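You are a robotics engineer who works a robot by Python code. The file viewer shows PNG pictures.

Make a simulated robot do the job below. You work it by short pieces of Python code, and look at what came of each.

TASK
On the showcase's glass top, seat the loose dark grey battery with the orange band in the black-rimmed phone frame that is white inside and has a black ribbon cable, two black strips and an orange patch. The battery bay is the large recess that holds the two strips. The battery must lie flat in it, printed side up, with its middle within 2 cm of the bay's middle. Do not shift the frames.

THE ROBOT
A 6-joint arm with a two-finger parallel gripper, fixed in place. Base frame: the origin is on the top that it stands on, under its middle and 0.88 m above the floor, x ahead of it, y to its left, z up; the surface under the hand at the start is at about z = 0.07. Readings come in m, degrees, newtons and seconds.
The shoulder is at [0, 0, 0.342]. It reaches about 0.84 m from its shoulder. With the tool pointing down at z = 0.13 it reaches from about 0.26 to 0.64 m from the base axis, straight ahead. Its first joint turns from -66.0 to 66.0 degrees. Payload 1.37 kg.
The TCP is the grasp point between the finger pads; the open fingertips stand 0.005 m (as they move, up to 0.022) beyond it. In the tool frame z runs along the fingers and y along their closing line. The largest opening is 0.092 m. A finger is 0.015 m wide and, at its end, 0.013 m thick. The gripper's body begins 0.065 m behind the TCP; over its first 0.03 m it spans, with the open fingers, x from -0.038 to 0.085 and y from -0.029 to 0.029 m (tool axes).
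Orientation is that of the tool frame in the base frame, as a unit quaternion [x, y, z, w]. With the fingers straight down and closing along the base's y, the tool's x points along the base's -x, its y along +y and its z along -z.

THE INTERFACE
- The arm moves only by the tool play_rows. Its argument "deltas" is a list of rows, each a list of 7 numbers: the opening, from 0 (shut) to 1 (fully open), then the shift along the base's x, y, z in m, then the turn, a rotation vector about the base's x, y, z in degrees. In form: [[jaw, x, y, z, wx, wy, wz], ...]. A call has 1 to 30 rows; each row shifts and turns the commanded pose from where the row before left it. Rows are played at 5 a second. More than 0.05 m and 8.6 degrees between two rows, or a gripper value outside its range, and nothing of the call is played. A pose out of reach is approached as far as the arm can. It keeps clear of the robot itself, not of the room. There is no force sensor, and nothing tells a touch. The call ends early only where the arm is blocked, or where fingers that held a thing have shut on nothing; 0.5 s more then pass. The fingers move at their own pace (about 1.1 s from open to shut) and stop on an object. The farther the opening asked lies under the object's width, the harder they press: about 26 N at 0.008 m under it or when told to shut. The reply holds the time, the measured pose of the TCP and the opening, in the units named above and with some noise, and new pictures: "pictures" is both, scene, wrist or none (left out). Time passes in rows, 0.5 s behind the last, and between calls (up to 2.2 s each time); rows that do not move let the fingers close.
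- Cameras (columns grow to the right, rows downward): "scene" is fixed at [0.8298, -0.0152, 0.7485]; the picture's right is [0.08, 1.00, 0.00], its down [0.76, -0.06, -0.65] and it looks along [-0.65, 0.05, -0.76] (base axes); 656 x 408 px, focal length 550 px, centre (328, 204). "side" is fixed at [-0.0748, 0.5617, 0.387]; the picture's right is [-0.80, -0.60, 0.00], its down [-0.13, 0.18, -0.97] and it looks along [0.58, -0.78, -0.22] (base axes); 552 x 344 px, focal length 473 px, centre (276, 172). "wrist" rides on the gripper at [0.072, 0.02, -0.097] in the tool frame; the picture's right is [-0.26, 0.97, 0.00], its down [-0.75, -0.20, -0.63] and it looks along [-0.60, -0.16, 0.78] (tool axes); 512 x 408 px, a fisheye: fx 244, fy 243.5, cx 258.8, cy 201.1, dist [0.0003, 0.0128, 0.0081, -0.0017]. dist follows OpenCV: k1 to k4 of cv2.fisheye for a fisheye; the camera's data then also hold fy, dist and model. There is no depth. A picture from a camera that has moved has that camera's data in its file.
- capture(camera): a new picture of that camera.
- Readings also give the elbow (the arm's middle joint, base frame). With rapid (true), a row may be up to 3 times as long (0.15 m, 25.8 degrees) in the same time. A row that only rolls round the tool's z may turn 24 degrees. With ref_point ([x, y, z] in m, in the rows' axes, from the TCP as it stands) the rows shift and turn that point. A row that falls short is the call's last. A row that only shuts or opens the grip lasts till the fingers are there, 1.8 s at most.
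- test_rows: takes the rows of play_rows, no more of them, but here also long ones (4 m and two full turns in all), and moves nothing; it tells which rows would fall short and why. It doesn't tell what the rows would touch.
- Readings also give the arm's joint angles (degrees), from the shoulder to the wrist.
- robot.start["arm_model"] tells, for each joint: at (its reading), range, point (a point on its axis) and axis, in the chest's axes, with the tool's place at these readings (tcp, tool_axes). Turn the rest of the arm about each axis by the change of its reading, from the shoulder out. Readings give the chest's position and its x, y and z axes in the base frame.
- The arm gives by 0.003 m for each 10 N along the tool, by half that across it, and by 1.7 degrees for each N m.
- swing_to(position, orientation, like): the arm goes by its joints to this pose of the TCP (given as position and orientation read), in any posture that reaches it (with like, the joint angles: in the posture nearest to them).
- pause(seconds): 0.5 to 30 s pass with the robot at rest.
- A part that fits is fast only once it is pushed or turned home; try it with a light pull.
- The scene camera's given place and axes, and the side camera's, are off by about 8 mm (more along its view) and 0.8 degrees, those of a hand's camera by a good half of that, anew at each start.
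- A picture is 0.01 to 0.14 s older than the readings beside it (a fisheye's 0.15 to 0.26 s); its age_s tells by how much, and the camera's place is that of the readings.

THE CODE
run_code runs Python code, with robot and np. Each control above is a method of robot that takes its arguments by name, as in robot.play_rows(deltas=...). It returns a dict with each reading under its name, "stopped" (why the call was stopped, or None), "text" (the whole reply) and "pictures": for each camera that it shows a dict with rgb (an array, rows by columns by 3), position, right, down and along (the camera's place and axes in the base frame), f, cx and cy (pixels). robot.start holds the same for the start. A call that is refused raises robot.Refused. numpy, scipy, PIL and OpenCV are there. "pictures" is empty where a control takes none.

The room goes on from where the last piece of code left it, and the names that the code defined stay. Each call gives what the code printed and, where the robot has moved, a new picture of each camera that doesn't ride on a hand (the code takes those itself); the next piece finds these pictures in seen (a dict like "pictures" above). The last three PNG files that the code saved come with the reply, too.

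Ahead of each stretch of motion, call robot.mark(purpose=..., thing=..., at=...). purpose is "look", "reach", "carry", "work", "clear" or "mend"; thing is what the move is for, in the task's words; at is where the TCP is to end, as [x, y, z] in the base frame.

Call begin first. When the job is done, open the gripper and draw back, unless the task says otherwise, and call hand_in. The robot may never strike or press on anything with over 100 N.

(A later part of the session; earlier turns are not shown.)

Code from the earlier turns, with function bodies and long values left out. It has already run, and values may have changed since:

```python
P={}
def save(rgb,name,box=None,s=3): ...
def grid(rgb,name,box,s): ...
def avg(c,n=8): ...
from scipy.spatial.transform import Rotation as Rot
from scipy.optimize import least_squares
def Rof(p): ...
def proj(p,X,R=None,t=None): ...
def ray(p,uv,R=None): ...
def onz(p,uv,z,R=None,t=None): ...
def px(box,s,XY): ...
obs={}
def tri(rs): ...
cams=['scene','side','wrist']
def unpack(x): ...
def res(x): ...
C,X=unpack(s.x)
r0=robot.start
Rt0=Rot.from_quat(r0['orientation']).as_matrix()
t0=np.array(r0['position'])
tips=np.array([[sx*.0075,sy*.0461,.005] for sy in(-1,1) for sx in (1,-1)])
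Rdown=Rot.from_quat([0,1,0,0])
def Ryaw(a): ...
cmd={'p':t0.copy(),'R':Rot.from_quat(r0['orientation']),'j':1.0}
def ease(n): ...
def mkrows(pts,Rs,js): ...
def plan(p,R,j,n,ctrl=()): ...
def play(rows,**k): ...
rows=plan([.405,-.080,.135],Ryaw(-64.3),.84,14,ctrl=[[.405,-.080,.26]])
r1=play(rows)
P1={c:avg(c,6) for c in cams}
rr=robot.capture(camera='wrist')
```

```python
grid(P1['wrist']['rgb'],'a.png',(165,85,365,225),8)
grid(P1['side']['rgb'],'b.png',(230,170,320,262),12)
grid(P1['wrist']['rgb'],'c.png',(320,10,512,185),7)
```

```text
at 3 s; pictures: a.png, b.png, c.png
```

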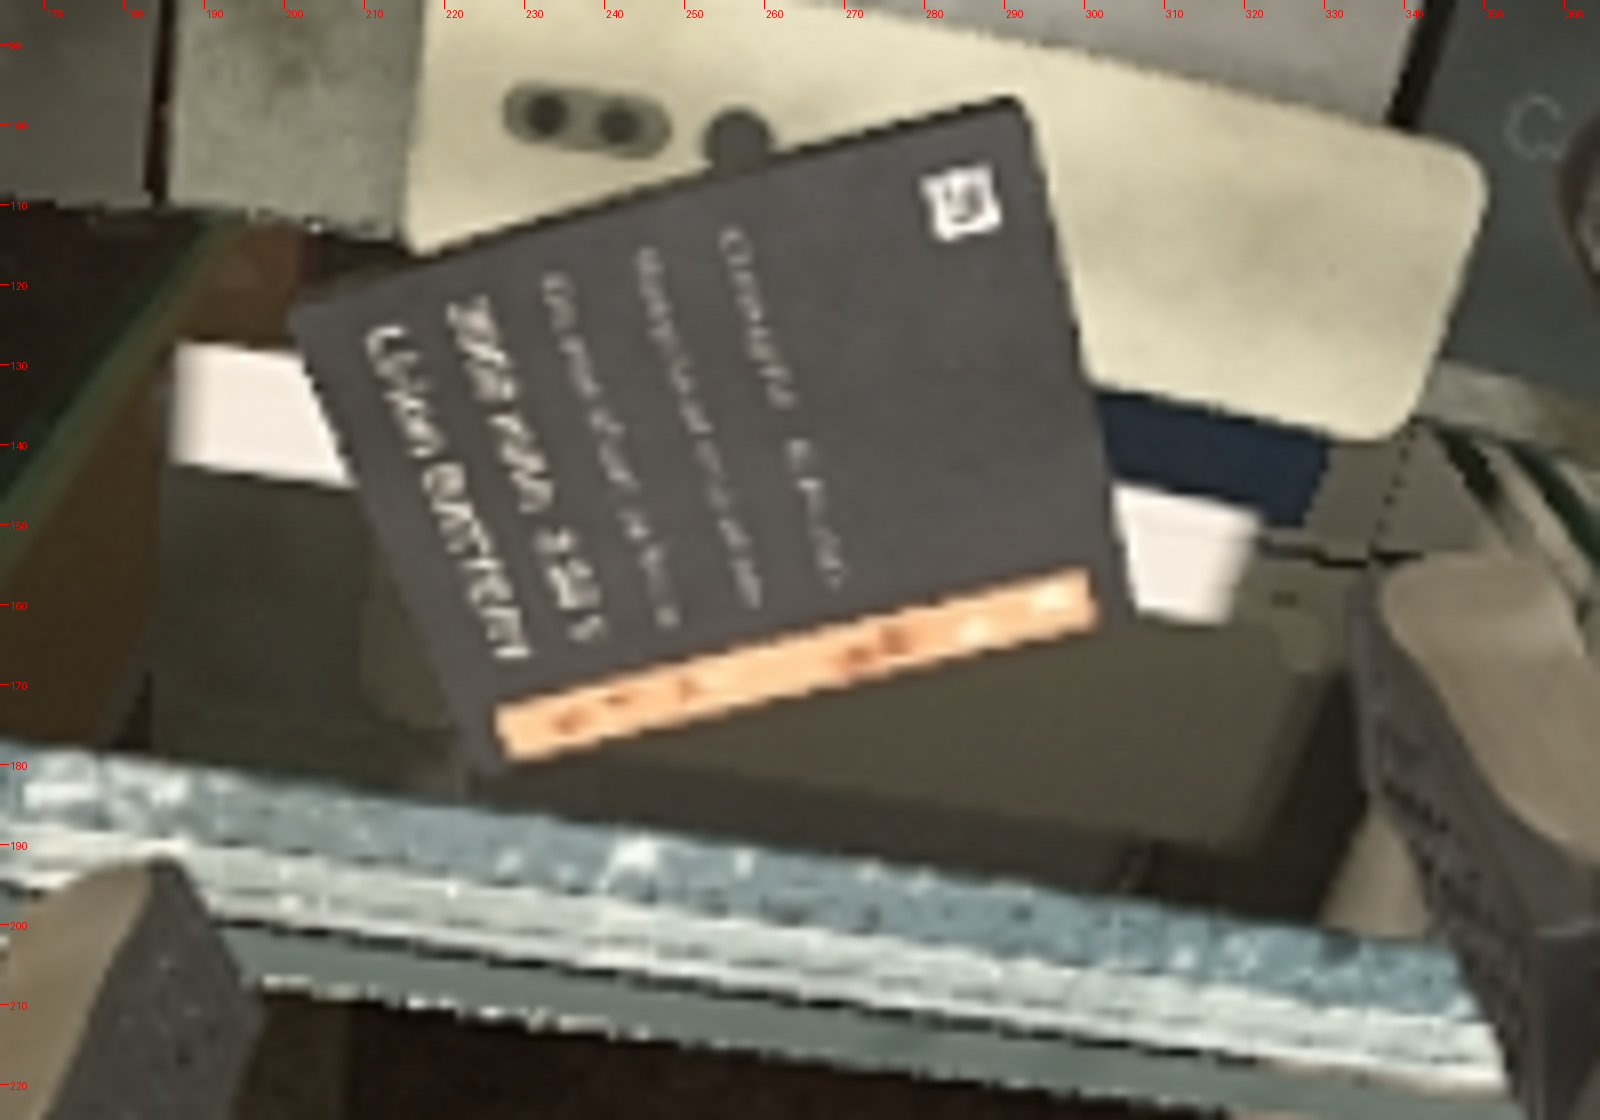

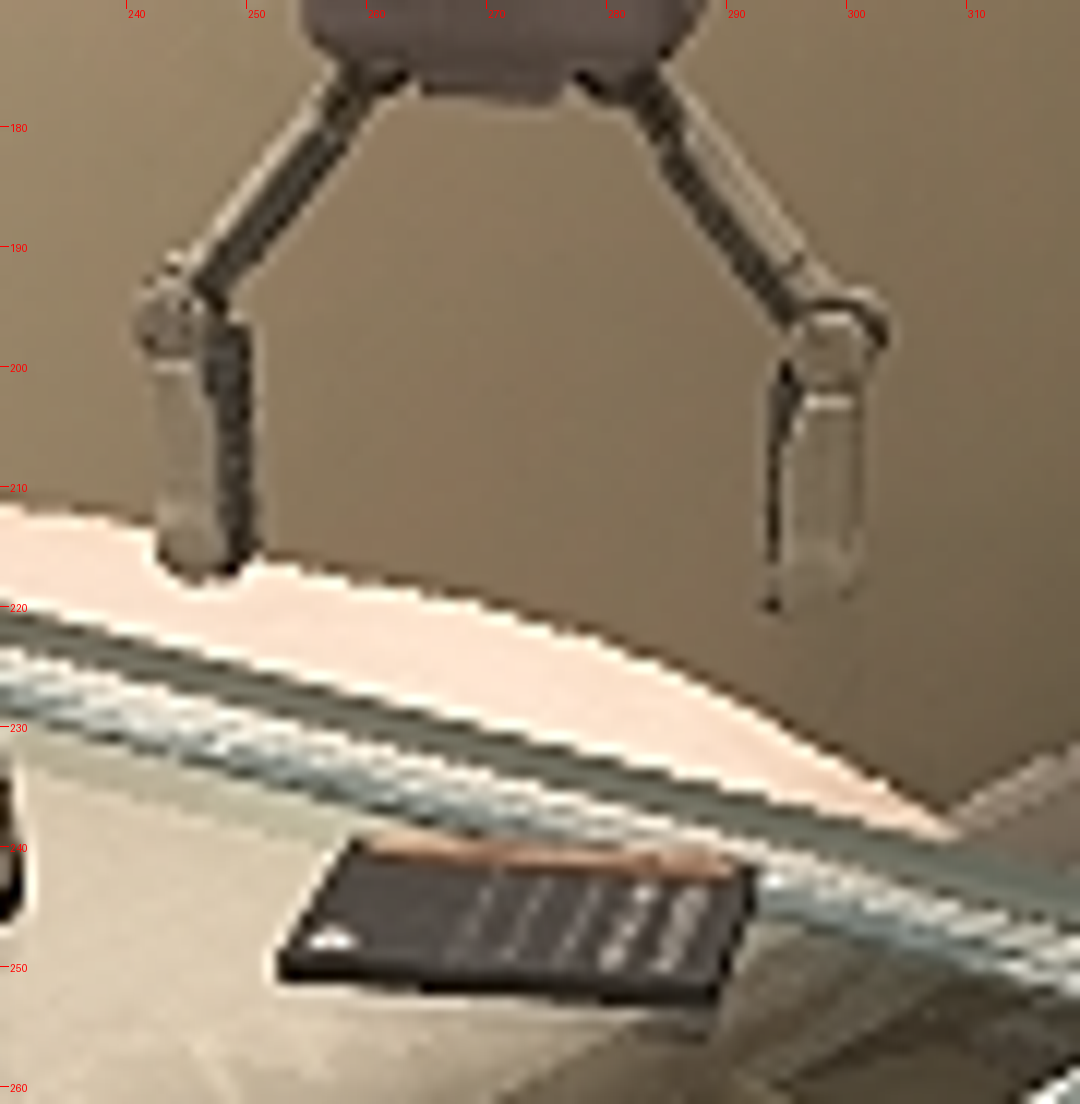

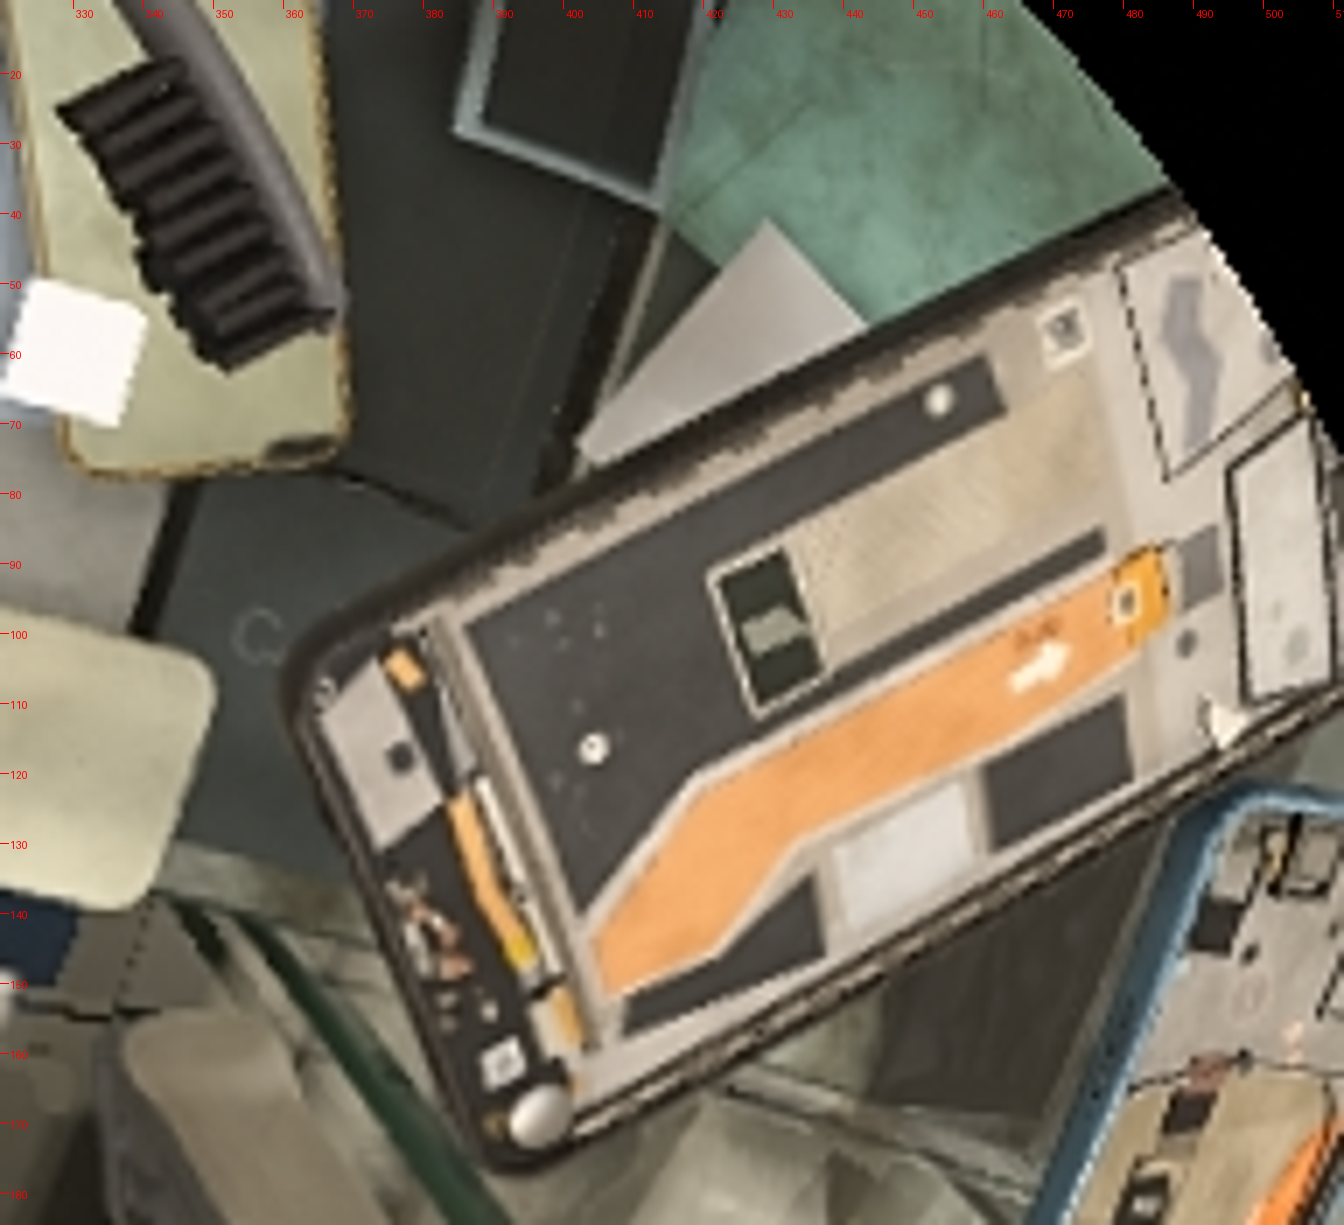

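```python
def mount(r,p):
    Rt=Rot.from_quat(r['orientation']).as_matrix(); return Rt.T@Rof(p), Rt.T@(p['position']-np.array(r['position']))
m0=mount(r0,P['wrist']); m1=mount(r1,P1['wrist']); print(m0,m1)
Rm=Rot.from_matrix([m0[0],m1[0]]).mean().as_matrix(); tm=(m0[1]+m1[1])/2
def toolpose(p):
    Rt=Rof(p)@Rm.T; return Rt,p['position']-Rt@tm
V={'scene':P['scene'],'side':P['side'],'w0':P['wrist'],'w1':P1['wrist']}
O={'scene':dict(obs['scene']),'side':dict(obs['side']),'w0':dict(obs['wrist']),'w1':{}}
def add(v,box,s,**k):
    for n,XY in k.items(): O.setdefault(v,{})[n]=px(box,s,XY)
add('w1',(165,85),8,A=(287,308),D=(1026,107),C=(1143,625),B=(478,778),bq=(961,203),l1=(546,116),l2=(620,124),l3=(738,143),b1=(503,734),b2=(1091,596))
add('w1',(320,10),7,w1=(593,748),w2=(938,401),nq=(1064,333),nq2=(503,1062),arrow=(1040,668),green=(768,630),ndot=(400,758))
add('scene',(225,260),7,w1=(492,692),w2=(779,805),nq=(867,873),nq2=(291,728),arrow=(677,978),green=(602,762),ndot=(449,574),l1=(268,450),l2=(268,494),l3=(268,565),b1=(93,179),b2=(214,390))
add('w0',(180,95),8,w1=(620,707),w2=(873,752),nq2=(462,767),green=(720,745),ndot=(562,634),l1=(279,52),l2=(294,92),l3=(317,153),b1=(84,327),b2=(288,507))
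add('side',(105,225),8,w1=(877,131),green=(768,140))
add('side',(0,180),4,l1=(1158,549),l2=(1135,542),l3=(1106,529))
# fingertip observations: (view, pose view, sx, sy, uv, sigma)
W={'w0':.0922,'w1':.0776}
F=[('w0','w0',1,-1,(171.8,201.3),.6),('w0','w0',-1,-1,(184.5,222),.6),('w0','w0',1,1,(350.8,161),1),('w0','w0',-1,1,(352,186.5),1.5),
('side','w0',-1,-1,(280.5,107.2),.5),('side','w0',1,1,(248.8,113),.5),('scene','w0',-1,-1,(279.8,132.3),.8),('scene','w0',-1,1,(361.7,127.3),.8),
('w1','w1',1,-1,px((165,85),8,(170,855)),.6),('w1','w1',-1,-1,px((165,85),8,(266,1012)),.6),('w1','w1',1,1,px((165,85),8,(1351,565)),1),('w1','w1',-1,1,px((165,85),8,(1362,765)),1.5),
('side','w1',1,-1,px((230,170),12,(762,612)),.5),('side','w1',1,1,px((230,170),12,(235,581)),.7)]
def BA(verbose=True):
    ns=sorted({n for v in O for n in O[v] if sum(n in O[u] for u in O)>1})
    ws=list(W)
    X0=np.concatenate([tri([(V[v]['position'],ray(V[v],O[v][n])) for v in O if n in O[v]])[0] for n in ns])
    k0=18+6*len(ws); k1=k0+len(ws)+2
    def un(x):
        Cc={};T={}
        for i,c in enumerate(['scene','side']):
            v=x[6*i:6*i+6]; R=Rof(V[c]); Cc[c]=(R@Rot.from_rotvec(np.radians(v[3:]*.55)).as_matrix(),V[c]['position']+R@(v[:3]*[.005,.005,.009]))
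        v=x[12:18]; Rh=Rm@Rot.from_rotvec(np.radians(v[3:]*.35)).as_matrix(); th=tm+Rm@(v[:3]*[.003,.003,.005])
        for i,w in enumerate(ws):
            v=x[18+6*i:24+6*i]; Rt,t=toolpose(V[w]); Rt=Rt@Rot.from_rotvec(np.radians(v[3:]*.06)).as_matrix(); t=t+v[:3]*.0002
            T[w]=(Rt,t); Cc[w]=(Rt@Rh,t+Rt@th)
        return Cc,T,dict(zip(ws,x[k0:k0+len(ws)])),x[k1-2:k1],{n:x[k1+3*i:k1+3*i+3] for i,n in enumerate(ns)},(Rh,th)
    def rs(x):
        Cc,T,E,g,Xx,_=un(x); r=[x[:k0],[(E['w0']-.005)/.0005,(g[0]-.0075)/.0004,g[1]/.0004]]
        for v in O:
            nn=[n for n in O[v] if n in Xx]
            if nn: r.append(((proj(V[v],np.array([Xx[n] for n in nn]),*Cc[v])-np.array([O[v][n] for n in nn]))/np.array([[.6 if n in 'ABCD' else .35] for n in nn])).ravel())
        for v,w,sx,sy,uv,sg in F:
            Y=T[w][1]+T[w][0]@np.array([sx*g[0],sy*(W[w]/2+g[1]),E[w]]); r.append((proj(V[v],Y,*Cc[v])[0]-uv)/sg)
        r.append([(E[w]-.012)/.02 for w in ws])
        return np.concatenate(r)
    s=least_squares(rs,np.r_[np.zeros(k0),[.008]*len(ws),.0075,0,X0],x_scale='jac',loss='soft_l1',f_scale=2)
    out=un(s.x); sd_=np.sqrt(np.diag(np.linalg.inv(s.jac.T@s.jac)))
    if verbose:
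        print('cams',s.x[:18].round(2),'rms',np.sqrt(np.mean(s.fun[k0:]**2)),'max',np.abs(s.fun).max())
        print('ext',out[2],sd_[k0:k1].round(4),out[3]); print('tool',{w:out[1][w][1].round(4) for w in ws})
        for i,n in enumerate(ns): print(n,out[4][n].round(4),sd_[k1+3*i:k1+3*i+3].round(4))
    return out
Cc,T,E,g,XX,HE=BA()
print(np.mean([XX[k] for k in 'ABCD'],0))
for a,b in [('A','D'),('B','C'),('B','A'),('C','D'),('b1','b2')]: d=XX[b]-XX[a]; print(a,b,np.linalg.norm(d).round(4),np.degrees(np.arctan2(d[1],d[0])).round(1))
for th in (0,.003,.004,.005):
    print(th,(proj(V['w1'],XX['D']-[0,0,th],*Cc['w1'])[0]-[165,85]+.5)*8,(proj(V['side'],XX['D']-[0,0,th],*Cc['side'])[0]-[230,170]+.5)*12,(proj(V['side'],XX['A']-[0,0,th],*Cc['side'])[0]-[230,170]+.5)*12)
```

```text
(array([[-2.64524737e-01, -7.52727181e-01, -6.02850276e-01],
       [ 9.64378565e-01, -2.06991145e-01, -1.64707771e-01],
       [-8.04653145e-04, -6.24945163e-01,  7.80668236e-01]]), array([ 0.07096366,  0.01824196, -0.0965    ])) (array([[-2.61203934e-01, -7.52656795e-01, -6.04384194e-01],
       [ 9.65283528e-01, -2.03968328e-01, -1.63170559e-01],
       [-4.63803524e-04, -6.26022899e-01,  7.79804536e-01]]), array([ 0.07153847,  0.01861003, -0.09609242]))
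cams [ 0.34  0.12  1.44  0.58 -0.57 -0.02  1.09 -0.25  0.28  0.07  0.03  0.68
  0.19 -0.78  0.75 -0.48 -0.41  0.8 ] rms 0.5452906142135228 max 2.2289500522280803
ext {'w0': np.float64(0.004920422615542012), 'w1': np.float64(0.011625897226391894)} [0.0005 0.0007 0.0002 0.0002] [0.00761727 0.00050918]
tool {'w0': array([0.3436, 0.0148, 0.3288]), 'w1': array([ 0.4054, -0.0787,  0.1342])}
A [ 0.3631 -0.0697  0.0717] [0.0005 0.0006 0.0012]
B [ 0.3846 -0.1139  0.0726] [0.0005 0.0008 0.0012]
C [ 0.4423 -0.0865  0.0728] [0.0006 0.0007 0.0012]
D [ 0.4206 -0.0425  0.0708] [0.0005 0.0006 0.0012]
arrow [ 0.5604 -0.0031  0.0725] [0.0008 0.0007 0.001 ]
b1 [ 0.3864 -0.1096  0.0718] [0.0004 0.0006 0.0011]
b2 [ 0.4371 -0.085   0.0723] [0.0004 0.0006 0.0011]
bq [ 0.4171 -0.0513  0.0722] [0.0004 0.0005 0.001 ]
chip [0.4071 0.1468 0.0709] [0.0008 0.0007 0.0011]
fq [0.548  0.0805 0.0719] [0.0009 0.0008 0.0011]
gold [0.5466 0.0963 0.0734] [0.0009 0.0008 0.0011]
green [ 0.5195 -0.0138  0.0721] [0.0007 0.0006 0.001 ]
l1 [ 0.375  -0.0874 -0.0643] [0.0005 0.0006 0.0014]
l2 [ 0.3865 -0.087  -0.0643] [0.0005 0.0006 0.0014]
l3 [ 0.4043 -0.0871 -0.064 ] [0.0005 0.0006 0.0014]
ndot [ 0.4809 -0.0402  0.0741] [0.0006 0.0006 0.001 ]
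nq [0.544  0.0319 0.0719] [0.0008 0.0007 0.001 ]
nq2 [ 0.509  -0.0702  0.0737] [0.0006 0.0006 0.001 ]
osm [0.4487 0.0693 0.0731] [0.0007 0.0006 0.001 ]
pur [0.4287 0.0883 0.0724] [0.0007 0.0006 0.001 ]
screw [0.5254 0.1221 0.0722] [0.0009 0.0008 0.0011]
sl [0.4891 0.0735 0.0714] [0.0008 0.0007 0.0011]
sr [0.4884 0.124  0.0715] [0.0009 0.0007 0.0011]
w1 [ 0.5041 -0.0331  0.0716] [0.0006 0.0006 0.001 ]
w2 [0.5301 0.0175 0.072 ] [0.0008 0.0007 0.001 ]
yel [0.5571 0.1246 0.0746] [0.001  0.0008 0.0011]
[ 0.40264085 -0.07812808  0.07197981]
A D 0.0636 25.3
B C 0.0639 25.4
B A 0.0491 115.9
C D 0.0491 116.2
b1 b2 0.0563 26.0
0 [1025.39651947  107.67208711] [276.68257146 962.63939902] [705.43213807 987.29133155]
0.003 [1020.7112319    98.61296447] [277.03835079 981.88967456] [ 705.44324409 1006.81389245]
0.004 [1019.1835034    95.66409413] [277.15681676 988.29955367] [ 705.44694207 1013.31433008]
0.005 [1017.67234602   92.74963612] [277.27521924 994.70599767] [ 705.45063804 1019.8112312 ]
at 3 s; pictures: none, as the robot has not moved
```

```python
robot.mark(purpose='reach',thing='dark grey battery with the orange band',at=[.4026,-.0781,.0853])
tgt=np.array([.4026,-.0781,.0853])+np.array([-.0003,-.0006,.0007])
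rows=plan(tgt,Ryaw(-64.3),.785,8,ctrl=[[tgt[0],tgt[1],.11]])
r2=play(rows)
P2={c:avg(c,8) for c in cams}
print(toolpose(P2['wrist']))
grid(P2['wrist']['rgb'],'a.png',(165,105,365,245),8)
grid(P2['side']['rgb'],'b.png',(230,200,320,280),12)
grid(P2['scene']['rgb'],'c.png',(215,250,315,340),10)
```

```text
time: 5.2
position: [0.4033, -0.0796, 0.0853]
orientation: [0.532, 0.847, 0.001, 0.0]
width: 0.0716
joint angles: [11.1, 51.7, 0.0, 111.5, 0.1, 16.8, 53.1]
elbow: [0.2959, -0.0607, 0.5385]
joints allow a turn about the tool's z of: [120.0, -220.0]
chest position: [0.0001, -0.0004, 0.3422]
chest axes: [[1.0, 0.0, 0.0], [0.0, 1.0, 0.0], [0.0, 0.0, 1.0]]
cmd [ 0.4023 -0.0787  0.086 ] stopped None
(array([[-4.32690948e-01,  9.01540327e-01, -1.89262749e-03],
       [ 9.01538841e-01,  4.32694155e-01,  1.86705319e-03],
       [ 2.50215259e-03, -8.98420178e-04, -9.99996466e-01]]), array([ 0.40313566, -0.07782863,  0.0855424 ]))
at 5 s; pictures: scene, side, a.png, b.png, c.png
```

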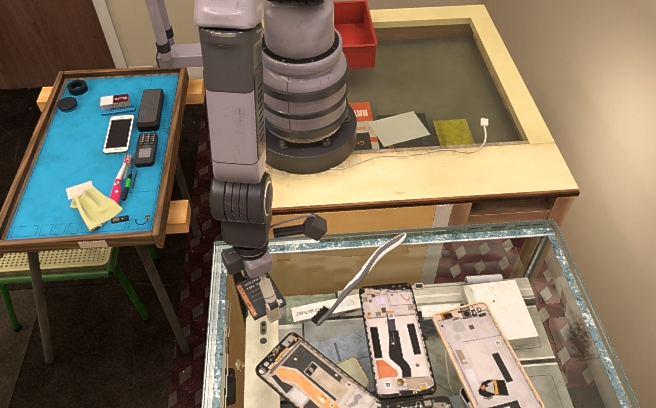

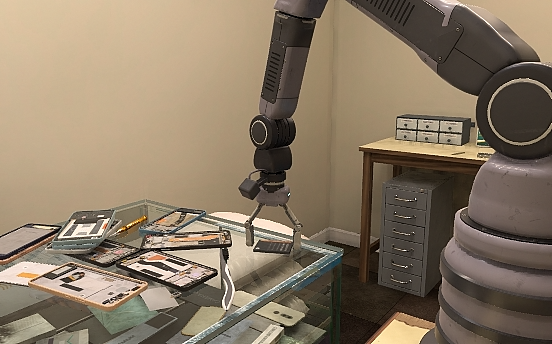

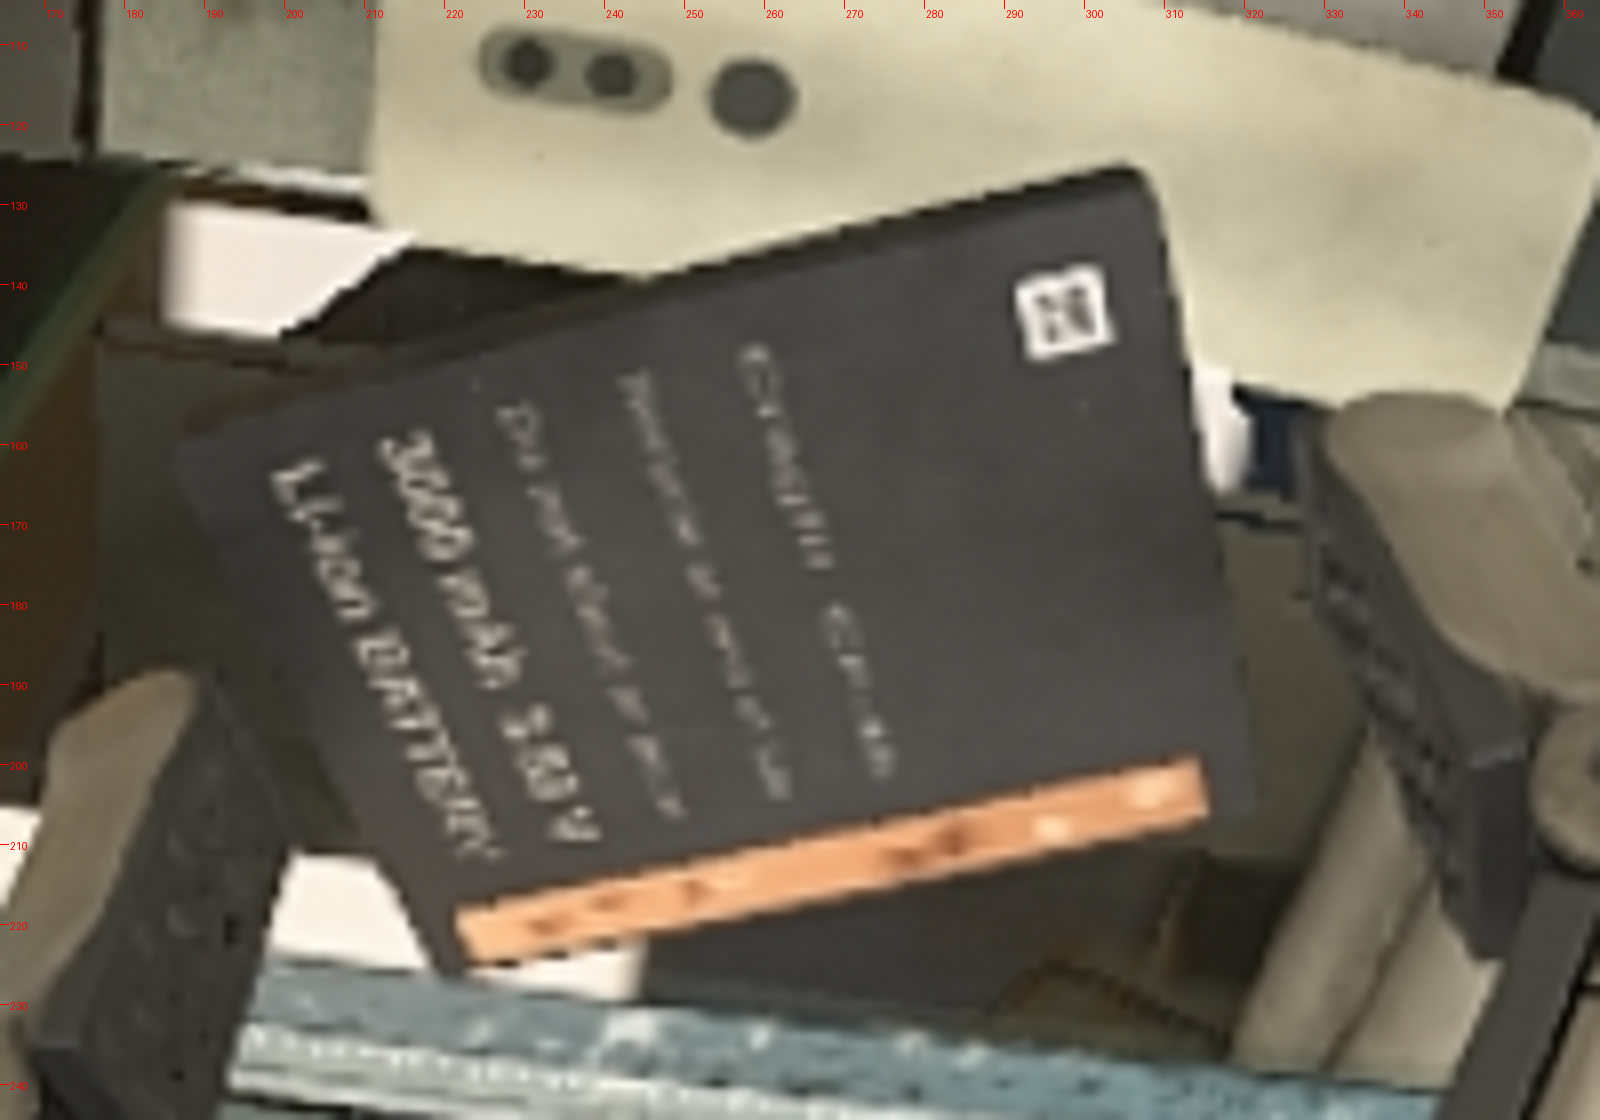

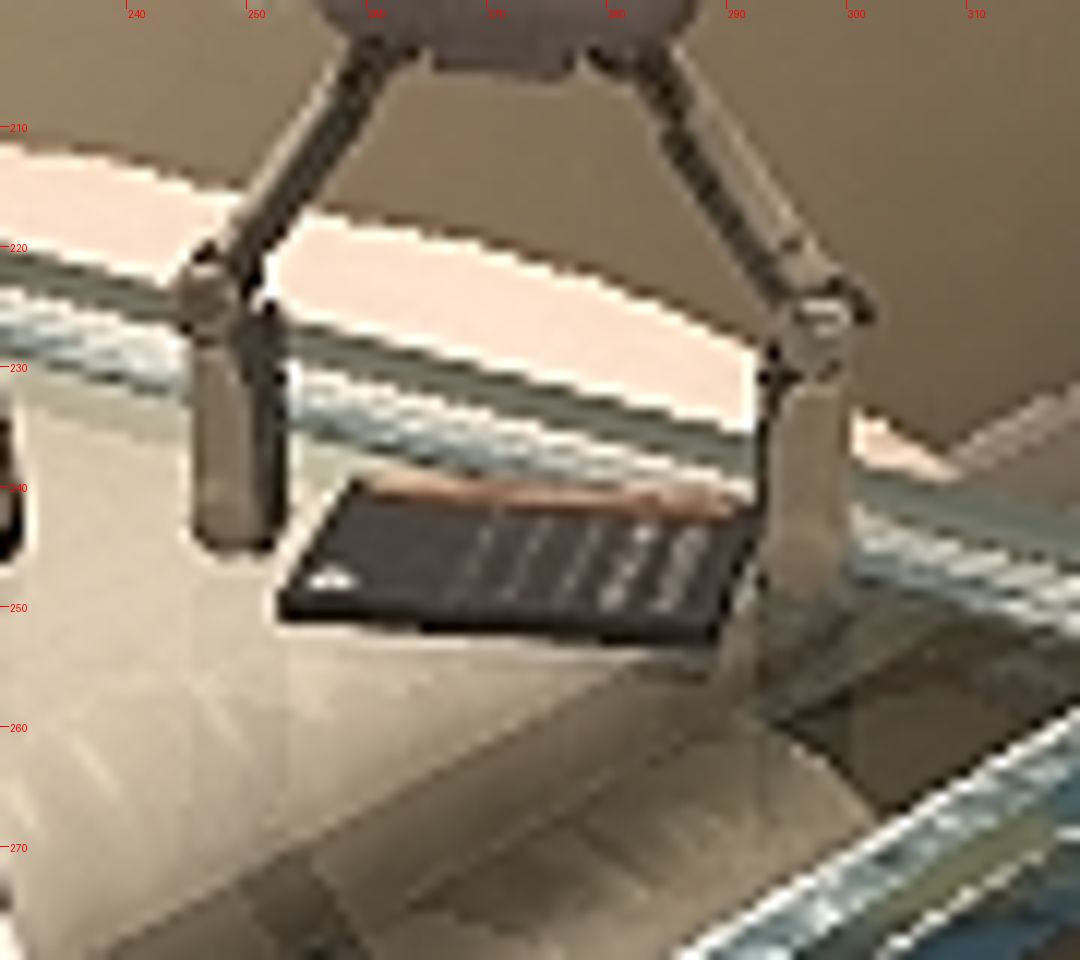

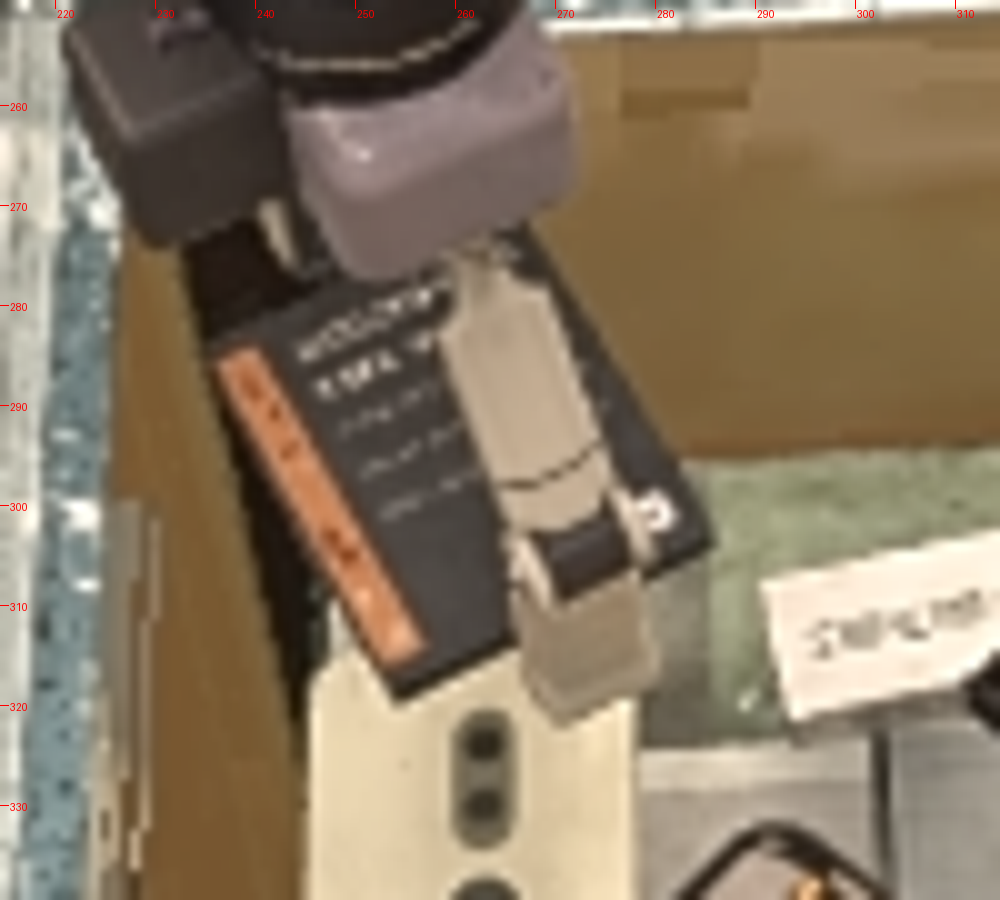

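```python
tm=np.array([.0718,.0197,-.0968])
V['w2']=P2['wrist']; W['w2']=.0720
add('w2',(165,105),8,A=(170,445),D=(1155,186),C=(1265,815),B=(437,982),bq=(1064,312),l1=(528,63),l2=(611,76),l3=(752,97),b1=(464,940),b2=(1203,786))
add('w1',(165,85),8,r1=(568,722),r2=(857,657),r3=(896,640),s1=(975,631),s2=(1050,600),r4=(686,689))
add('w2',(165,105),8,r1=(548,924),r2=(904,858),r3=(955,842),s1=(1051,828),s2=(1150,792),r4=(694,890))
F+=[('w2','w2',1,-1,px((165,105),8,(215,665)),.8),('w2','w2',-1,-1,px((165,105),8,(303,822)),.8),('w2','w2',1,1,px((165,105),8,(1295,405)),1),('w2','w2',-1,1,px((165,105),8,(1310,600)),1.2),
('side','w2',1,1,px((230,200),12,(268,556)),.5)]
Cc,T,E,g,XX,HE=BA()
Rt,t=T['w2']
for n in ['A','B','C','D','bq','b1','b2']: print(n,(Rt.T@(XX[n]-t)).round(4))
print('centre in tool',(Rt.T@(np.mean([XX[k] for k in 'ABCD'],0)-t)).round(4))
for th in (0,.003,.004,.005): print(th,(proj(V['w2'],XX['D']-[0,0,th],*Cc['w2'])[0]-[165,105]+.5)*8)
d=(P2['side']['rgb'].astype(float)-P['side']['rgb']).mean(2)
grid(np.clip(128+d*5,0,255).astype(np.uint8)[...,None].repeat(3,2),'b.png',(230,200,320,300),10)
```

```text
cams [-0.08  0.53  1.54  0.85 -0.43  0.1   0.83 -0.45  0.4  -0.11  0.33  0.56
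 -0.03 -0.56  0.89 -0.03 -0.78  0.92] rms 0.5442349759664746 max 2.2861867851156603
ext {'w0': np.float64(0.004918358620172437), 'w1': np.float64(0.011691956658029773), 'w2': np.float64(0.014124278950700706)} [0.0005 0.0007 0.0007 0.0001 0.0002] [0.00757458 0.00055406]
tool {'w0': array([0.3441, 0.0135, 0.3282]), 'w1': array([ 0.4044, -0.0801,  0.1336]), 'w2': array([ 0.4025, -0.0787,  0.0851])}
A [ 0.3625 -0.0708  0.0712] [0.0004 0.0006 0.0011]
B [ 0.3836 -0.1149  0.0719] [0.0004 0.0007 0.001 ]
C [ 0.4412 -0.0878  0.0718] [0.0005 0.0007 0.0011]
D [ 0.4198 -0.0437  0.0703] [0.0004 0.0005 0.0011]
arrow [ 0.5597 -0.0045  0.0718] [0.0007 0.0007 0.0009]
b1 [ 0.3854 -0.1108  0.0711] [0.0003 0.0006 0.0009]
b2 [ 0.436  -0.0863  0.0713] [0.0004 0.0005 0.0009]
bq [ 0.4162 -0.0524  0.0716] [0.0003 0.0004 0.0009]
chip [0.4067 0.1456 0.0705] [0.0008 0.0006 0.001 ]
fq [0.5474 0.079  0.071 ] [0.0008 0.0007 0.001 ]
gold [0.546  0.0949 0.0726] [0.0008 0.0007 0.0011]
green [ 0.5188 -0.0151  0.0714] [0.0006 0.0006 0.0009]
l1 [ 0.3739 -0.0882 -0.0648] [0.0004 0.0005 0.0012]
l2 [ 0.3851 -0.088  -0.0647] [0.0004 0.0005 0.0012]
l3 [ 0.4031 -0.0881 -0.0645] [0.0004 0.0006 0.0013]
ndot [ 0.4802 -0.0415  0.0734] [0.0005 0.0005 0.001 ]
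nq [0.5433 0.0306 0.0712] [0.0007 0.0007 0.0009]
nq2 [ 0.5082 -0.0715  0.0729] [0.0006 0.0006 0.0009]
osm [0.4482 0.0681 0.0725] [0.0006 0.0006 0.001 ]
pur [0.4282 0.0871 0.0719] [0.0007 0.0006 0.001 ]
r1 [ 0.3914 -0.1096  0.0693] [0.0003 0.0013 0.0017]
r2 [ 0.4165 -0.0971  0.0706] [0.0004 0.0012 0.0017]
r3 [ 0.4194 -0.0941  0.0717] [0.0005 0.0011 0.0017]
r4 [ 0.4018 -0.1038  0.0696] [0.0003 0.0013 0.0017]
s1 [ 0.4265 -0.0926  0.0704] [0.0006 0.0012 0.0017]
s2 [ 0.4326 -0.088   0.0706] [0.0006 0.0011 0.0017]
screw [0.5249 0.1207 0.0715] [0.0009 0.0007 0.0011]
sl [0.4885 0.0721 0.0707] [0.0007 0.0006 0.001 ]
sr [0.488  0.1226 0.0709] [0.0008 0.0007 0.001 ]
w1 [ 0.5034 -0.0344  0.0709] [0.0006 0.0006 0.0009]
w2 [0.5295 0.0162 0.0713] [0.0007 0.0006 0.0009]
yel [0.5565 0.1231 0.0738] [0.0009 0.0008 0.0011]
A [ 0.0244 -0.0326  0.014 ]
B [-0.0245 -0.0327  0.0132]
C [-0.025   0.031   0.0132]
D [0.024  0.0307 0.0149]
bq [0.0177 0.0238 0.0136]
b1 [-0.0215 -0.0293  0.014 ]
b2 [-0.0214  0.0269  0.0137]
centre in tool [-0.0003 -0.0009  0.0138]
0 [1154.80624724  184.64869737]
0.003 [1145.95268492  166.65399772]
0.004 [1143.08279148  160.84138727]
0.005 [1140.25226836  155.1182303 ]
at 5 s; pictures: b.png
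```

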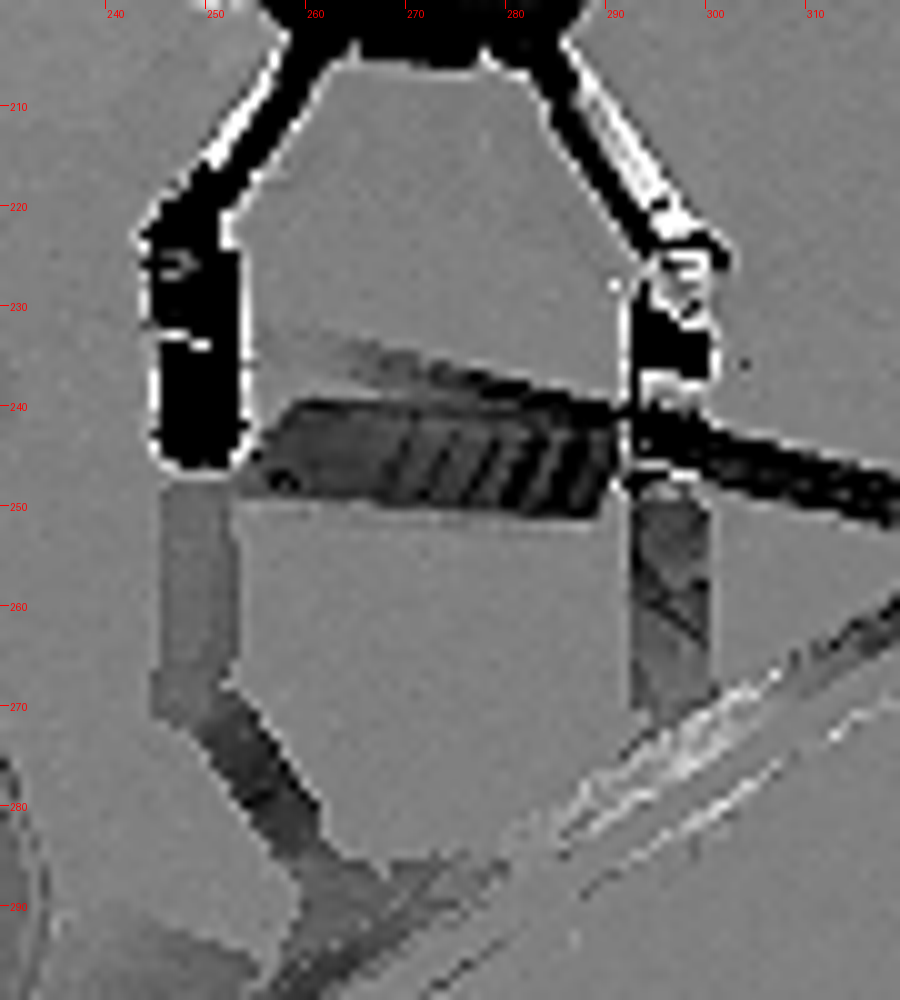

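```python
r3=play([[.61,0,0,0,0,0,0]])
P3={c:avg(c,6) for c in ['wrist','side']}
print(toolpose(P3['wrist']))
grid(P3['wrist']['rgb'],'a.png',(165,105,365,245),8)
grid(P3['side']['rgb'],'b.png',(230,200,320,280),12)
for n,XY,z in [('bayTL',(985,411),.072),('bayTR',(1335,382),.072),('bayBL',(1055,836),.072),('bayBR',(1435,817),.072),('oTL',(938,195),.075),('oTR',(1300,155),.075),('oBL',(1050,955),.075),('oBR',(1482,918),.075),
  ('sl0',(1040,469),.0708),('sl1',(1075,684),.0708),('sr0',(1298,448),.0708),('sr1',(1347,660),.0708)]:
    X[n]=onz(P['scene'],px((225,260),7,XY),z,*Cc['scene']); print(n,X[n].round(4))
for a,b in [('bayTL','bayBL'),('bayTR','bayBR'),('oTL','oBL'),('oTR','oBR'),('sl0','sl1'),('sr0','sr1')]:
    d=X[b]-X[a]; print(a,b,np.linalg.norm(d).round(4),np.degrees(np.arctan2(d[1],d[0])).round(1))
bay=np.mean([X[k] for k in ['bayTL','bayTR','bayBL','bayBR']],0); print(bay)
```

```text
time: 6.4
position: [0.4023, -0.0783, 0.0861]
orientation: [0.533, 0.846, 0.0, 0.0]
width: 0.064
joint angles: [11.1, 51.6, 0.0, 111.5, 0.1, 16.9, 53.1]
elbow: [0.295, -0.0569, 0.5433]
joints allow a turn about the tool's z of: [120.0, -220.0]
chest position: [0.0001, -0.0004, 0.3422]
chest axes: [[1.0, 0.0, 0.0], [0.0, 1.0, 0.0], [0.0, 0.0, 1.0]]
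cmd [ 0.4023 -0.0787  0.086 ] stopped None
(array([[-4.32585800e-01,  9.01591677e-01, -1.40451763e-03],
       [ 9.01589683e-01,  4.32587871e-01,  1.94350947e-03],
       [ 2.35982925e-03, -4.25564011e-04, -9.99997125e-01]]), array([ 0.40236235, -0.07896799,  0.08553923]))
bayTL [0.4535 0.0631 0.072 ]
bayTR [0.4529 0.1319 0.072 ]
bayBL [0.5396 0.0649 0.072 ]
bayBR [0.5417 0.1334 0.072 ]
oTL [0.4059 0.0594 0.075 ]
oTR [0.4025 0.1337 0.075 ]
oBL [0.5623 0.0607 0.075 ]
oBR [0.5619 0.1373 0.075 ]
sl0 [0.4662 0.0722 0.0708]
sl1 [0.5105 0.0727 0.0708]
sr0 [0.4658 0.1224 0.0708]
sr1 [0.5099 0.1236 0.0708]
bayTL bayBL 0.0861 1.2
bayTR bayBR 0.0889 1.0
oTL oBL 0.1564 0.5
oTR oBR 0.1595 1.3
sl0 sl1 0.0443 0.6
sr0 sr1 0.0441 1.6
[0.49694241 0.09831336 0.072     ]
at 6 s; pictures: scene, side, a.png, b.png
```

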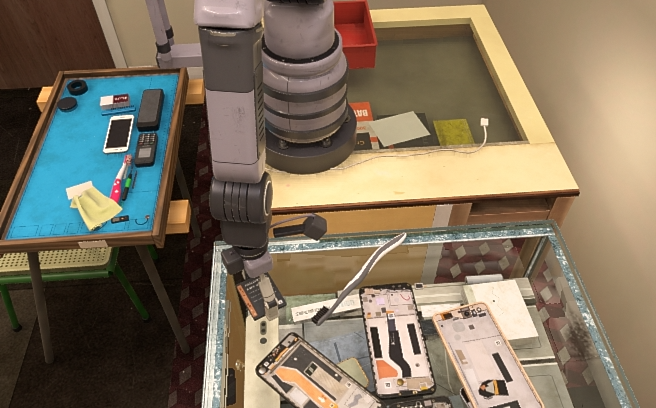

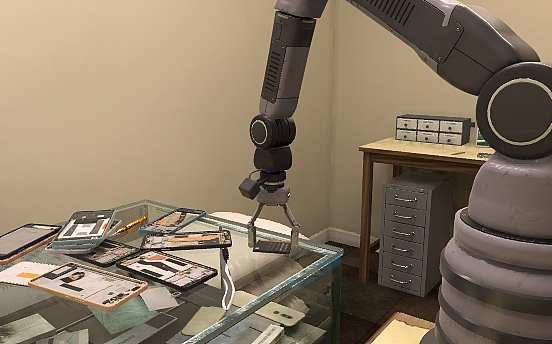

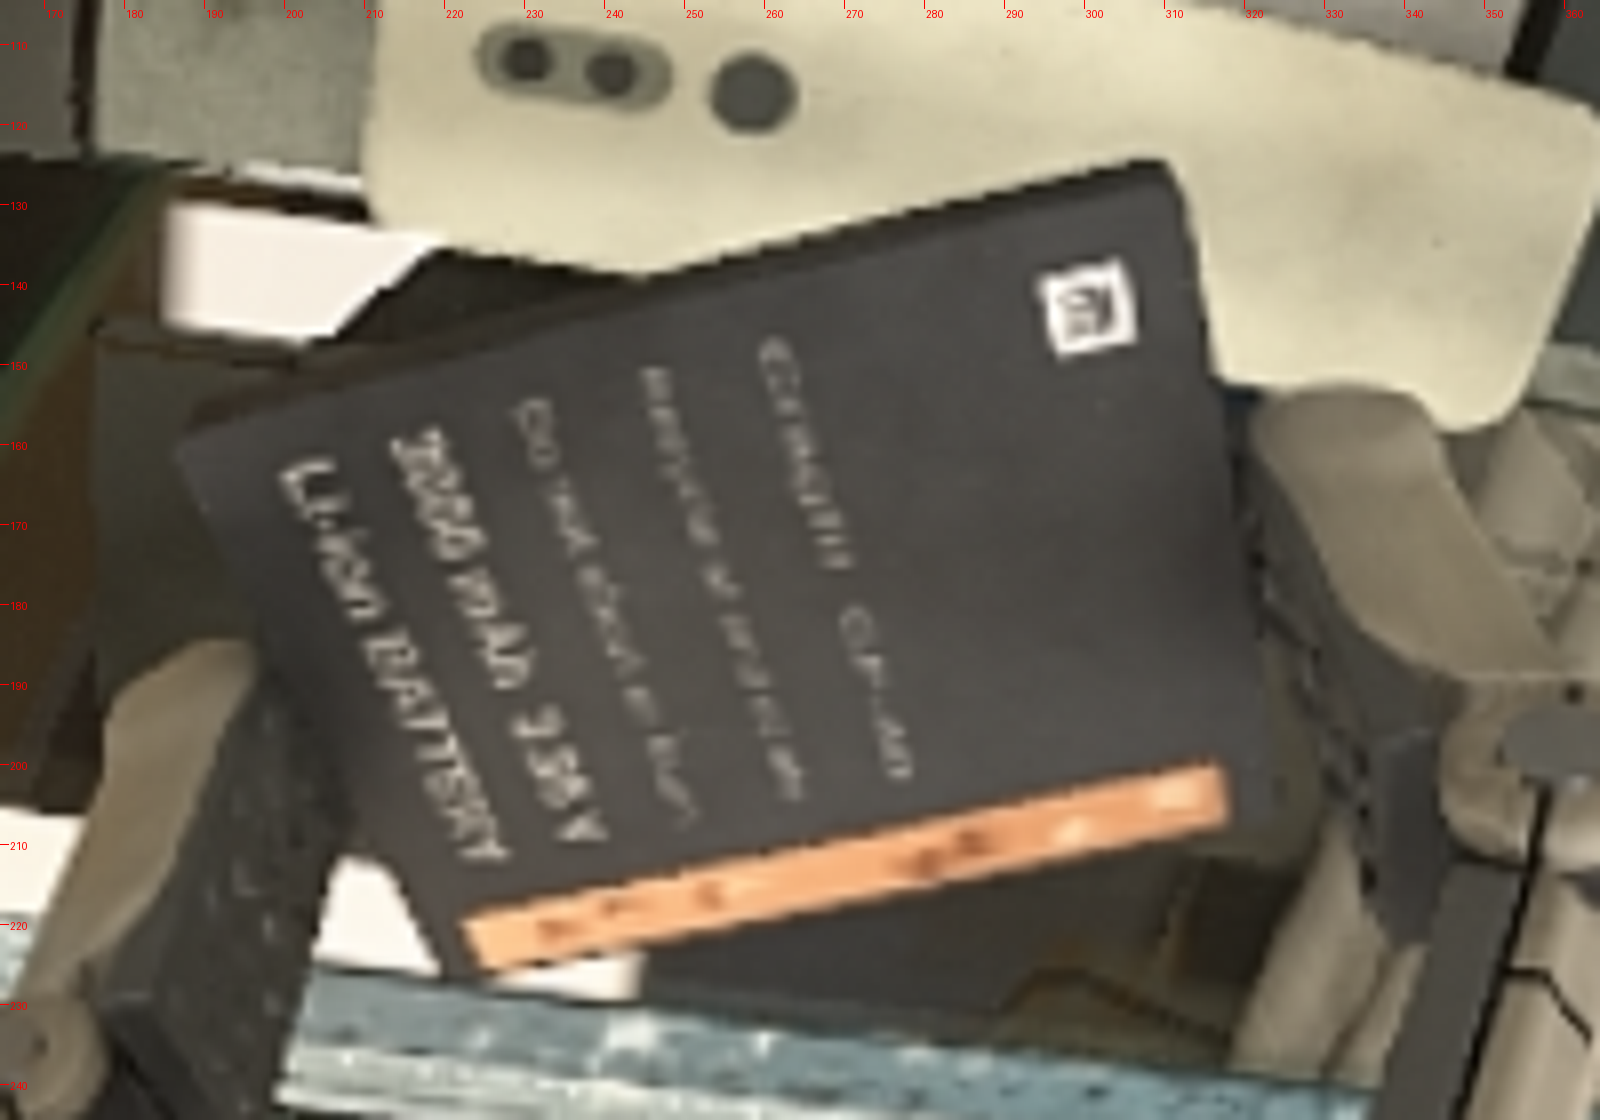

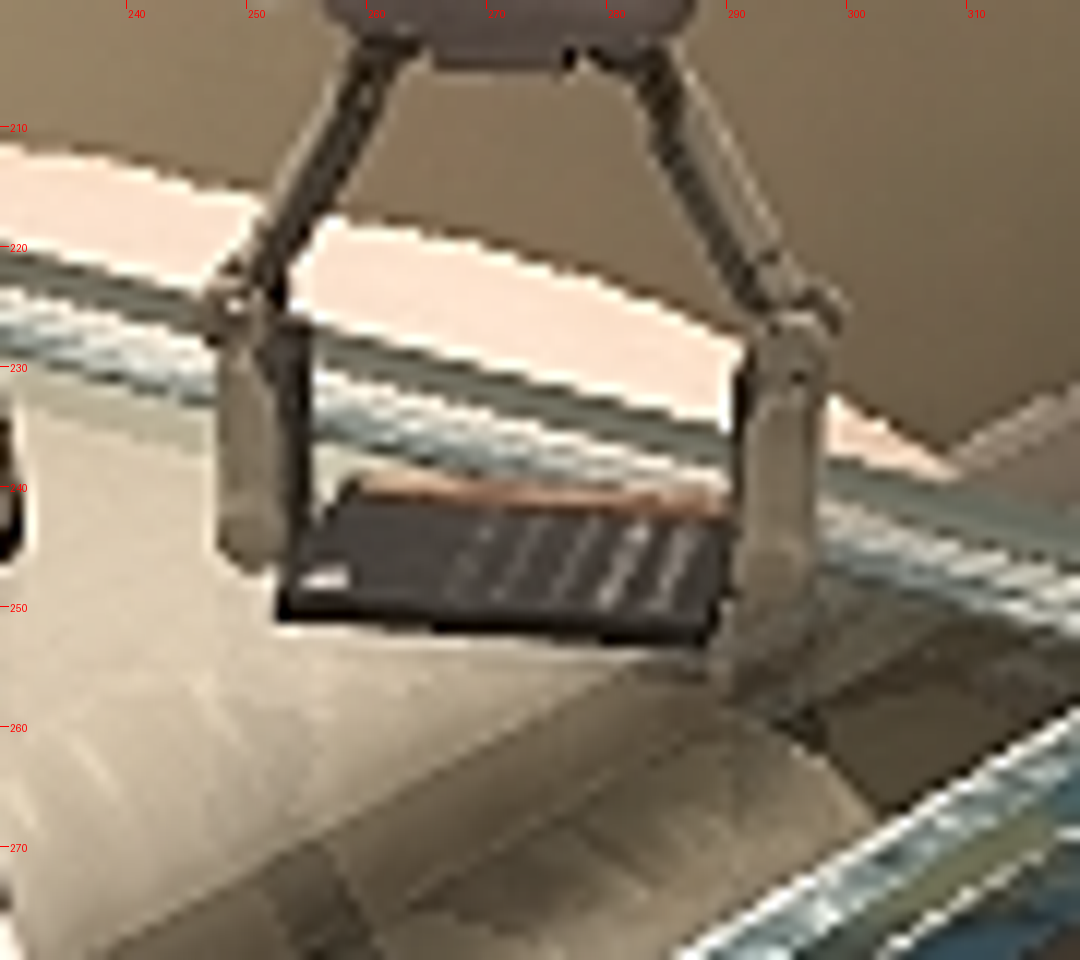

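```python
robot.mark(purpose='carry',thing='dark grey battery with the orange band',at=[.497,.0983,.090])
p0=cmd['p'].copy()
rows=plan([.497,.0983,.112],Ryaw(-88.9),.61,16,ctrl=[[p0[0],p0[1],.155],[.497,.0983,.165]])
print(robot.test_rows(deltas=rows)['text'])
r4=play(rows)
P4={c:avg(c,8) for c in cams}
print(toolpose(P4['wrist']))
grid(P4['wrist']['rgb'],'a.png',(105,60,385,240),6)
grid(P4['side']['rgb'],'b.png',(105,205,235,305),10)
grid(P4['scene']['rgb'],'c.png',(340,270,460,408),8)
```

```text
every row is in reach
time: 9.9
position: [0.4992, 0.0989, 0.1111]
orientation: [0.701, 0.713, 0.0, -0.001]
width: 0.064
joint angles: [-11.1, 56.5, 0.0, 87.1, 0.3, 36.4, 99.9]
elbow: [0.3129, 0.0621, 0.5142]
joints allow a turn about the tool's z of: [70.0, -270.0]
chest position: [0.0001, -0.0004, 0.3422]
chest axes: [[1.0, 0.0, 0.0], [0.0, 1.0, 0.0], [0.0, 0.0, 1.0]]
cmd [0.497  0.0983 0.112 ] stopped None
(array([[-1.83674743e-02,  9.99831289e-01, -1.72083706e-04],
       [ 9.99822709e-01,  1.83680298e-02,  4.14317904e-03],
       [ 4.14564087e-03, -9.59534625e-05, -9.99991402e-01]]), array([0.49730545, 0.09785194, 0.11120507]))
at 10 s; pictures: scene, side, a.png, b.png, c.png
```

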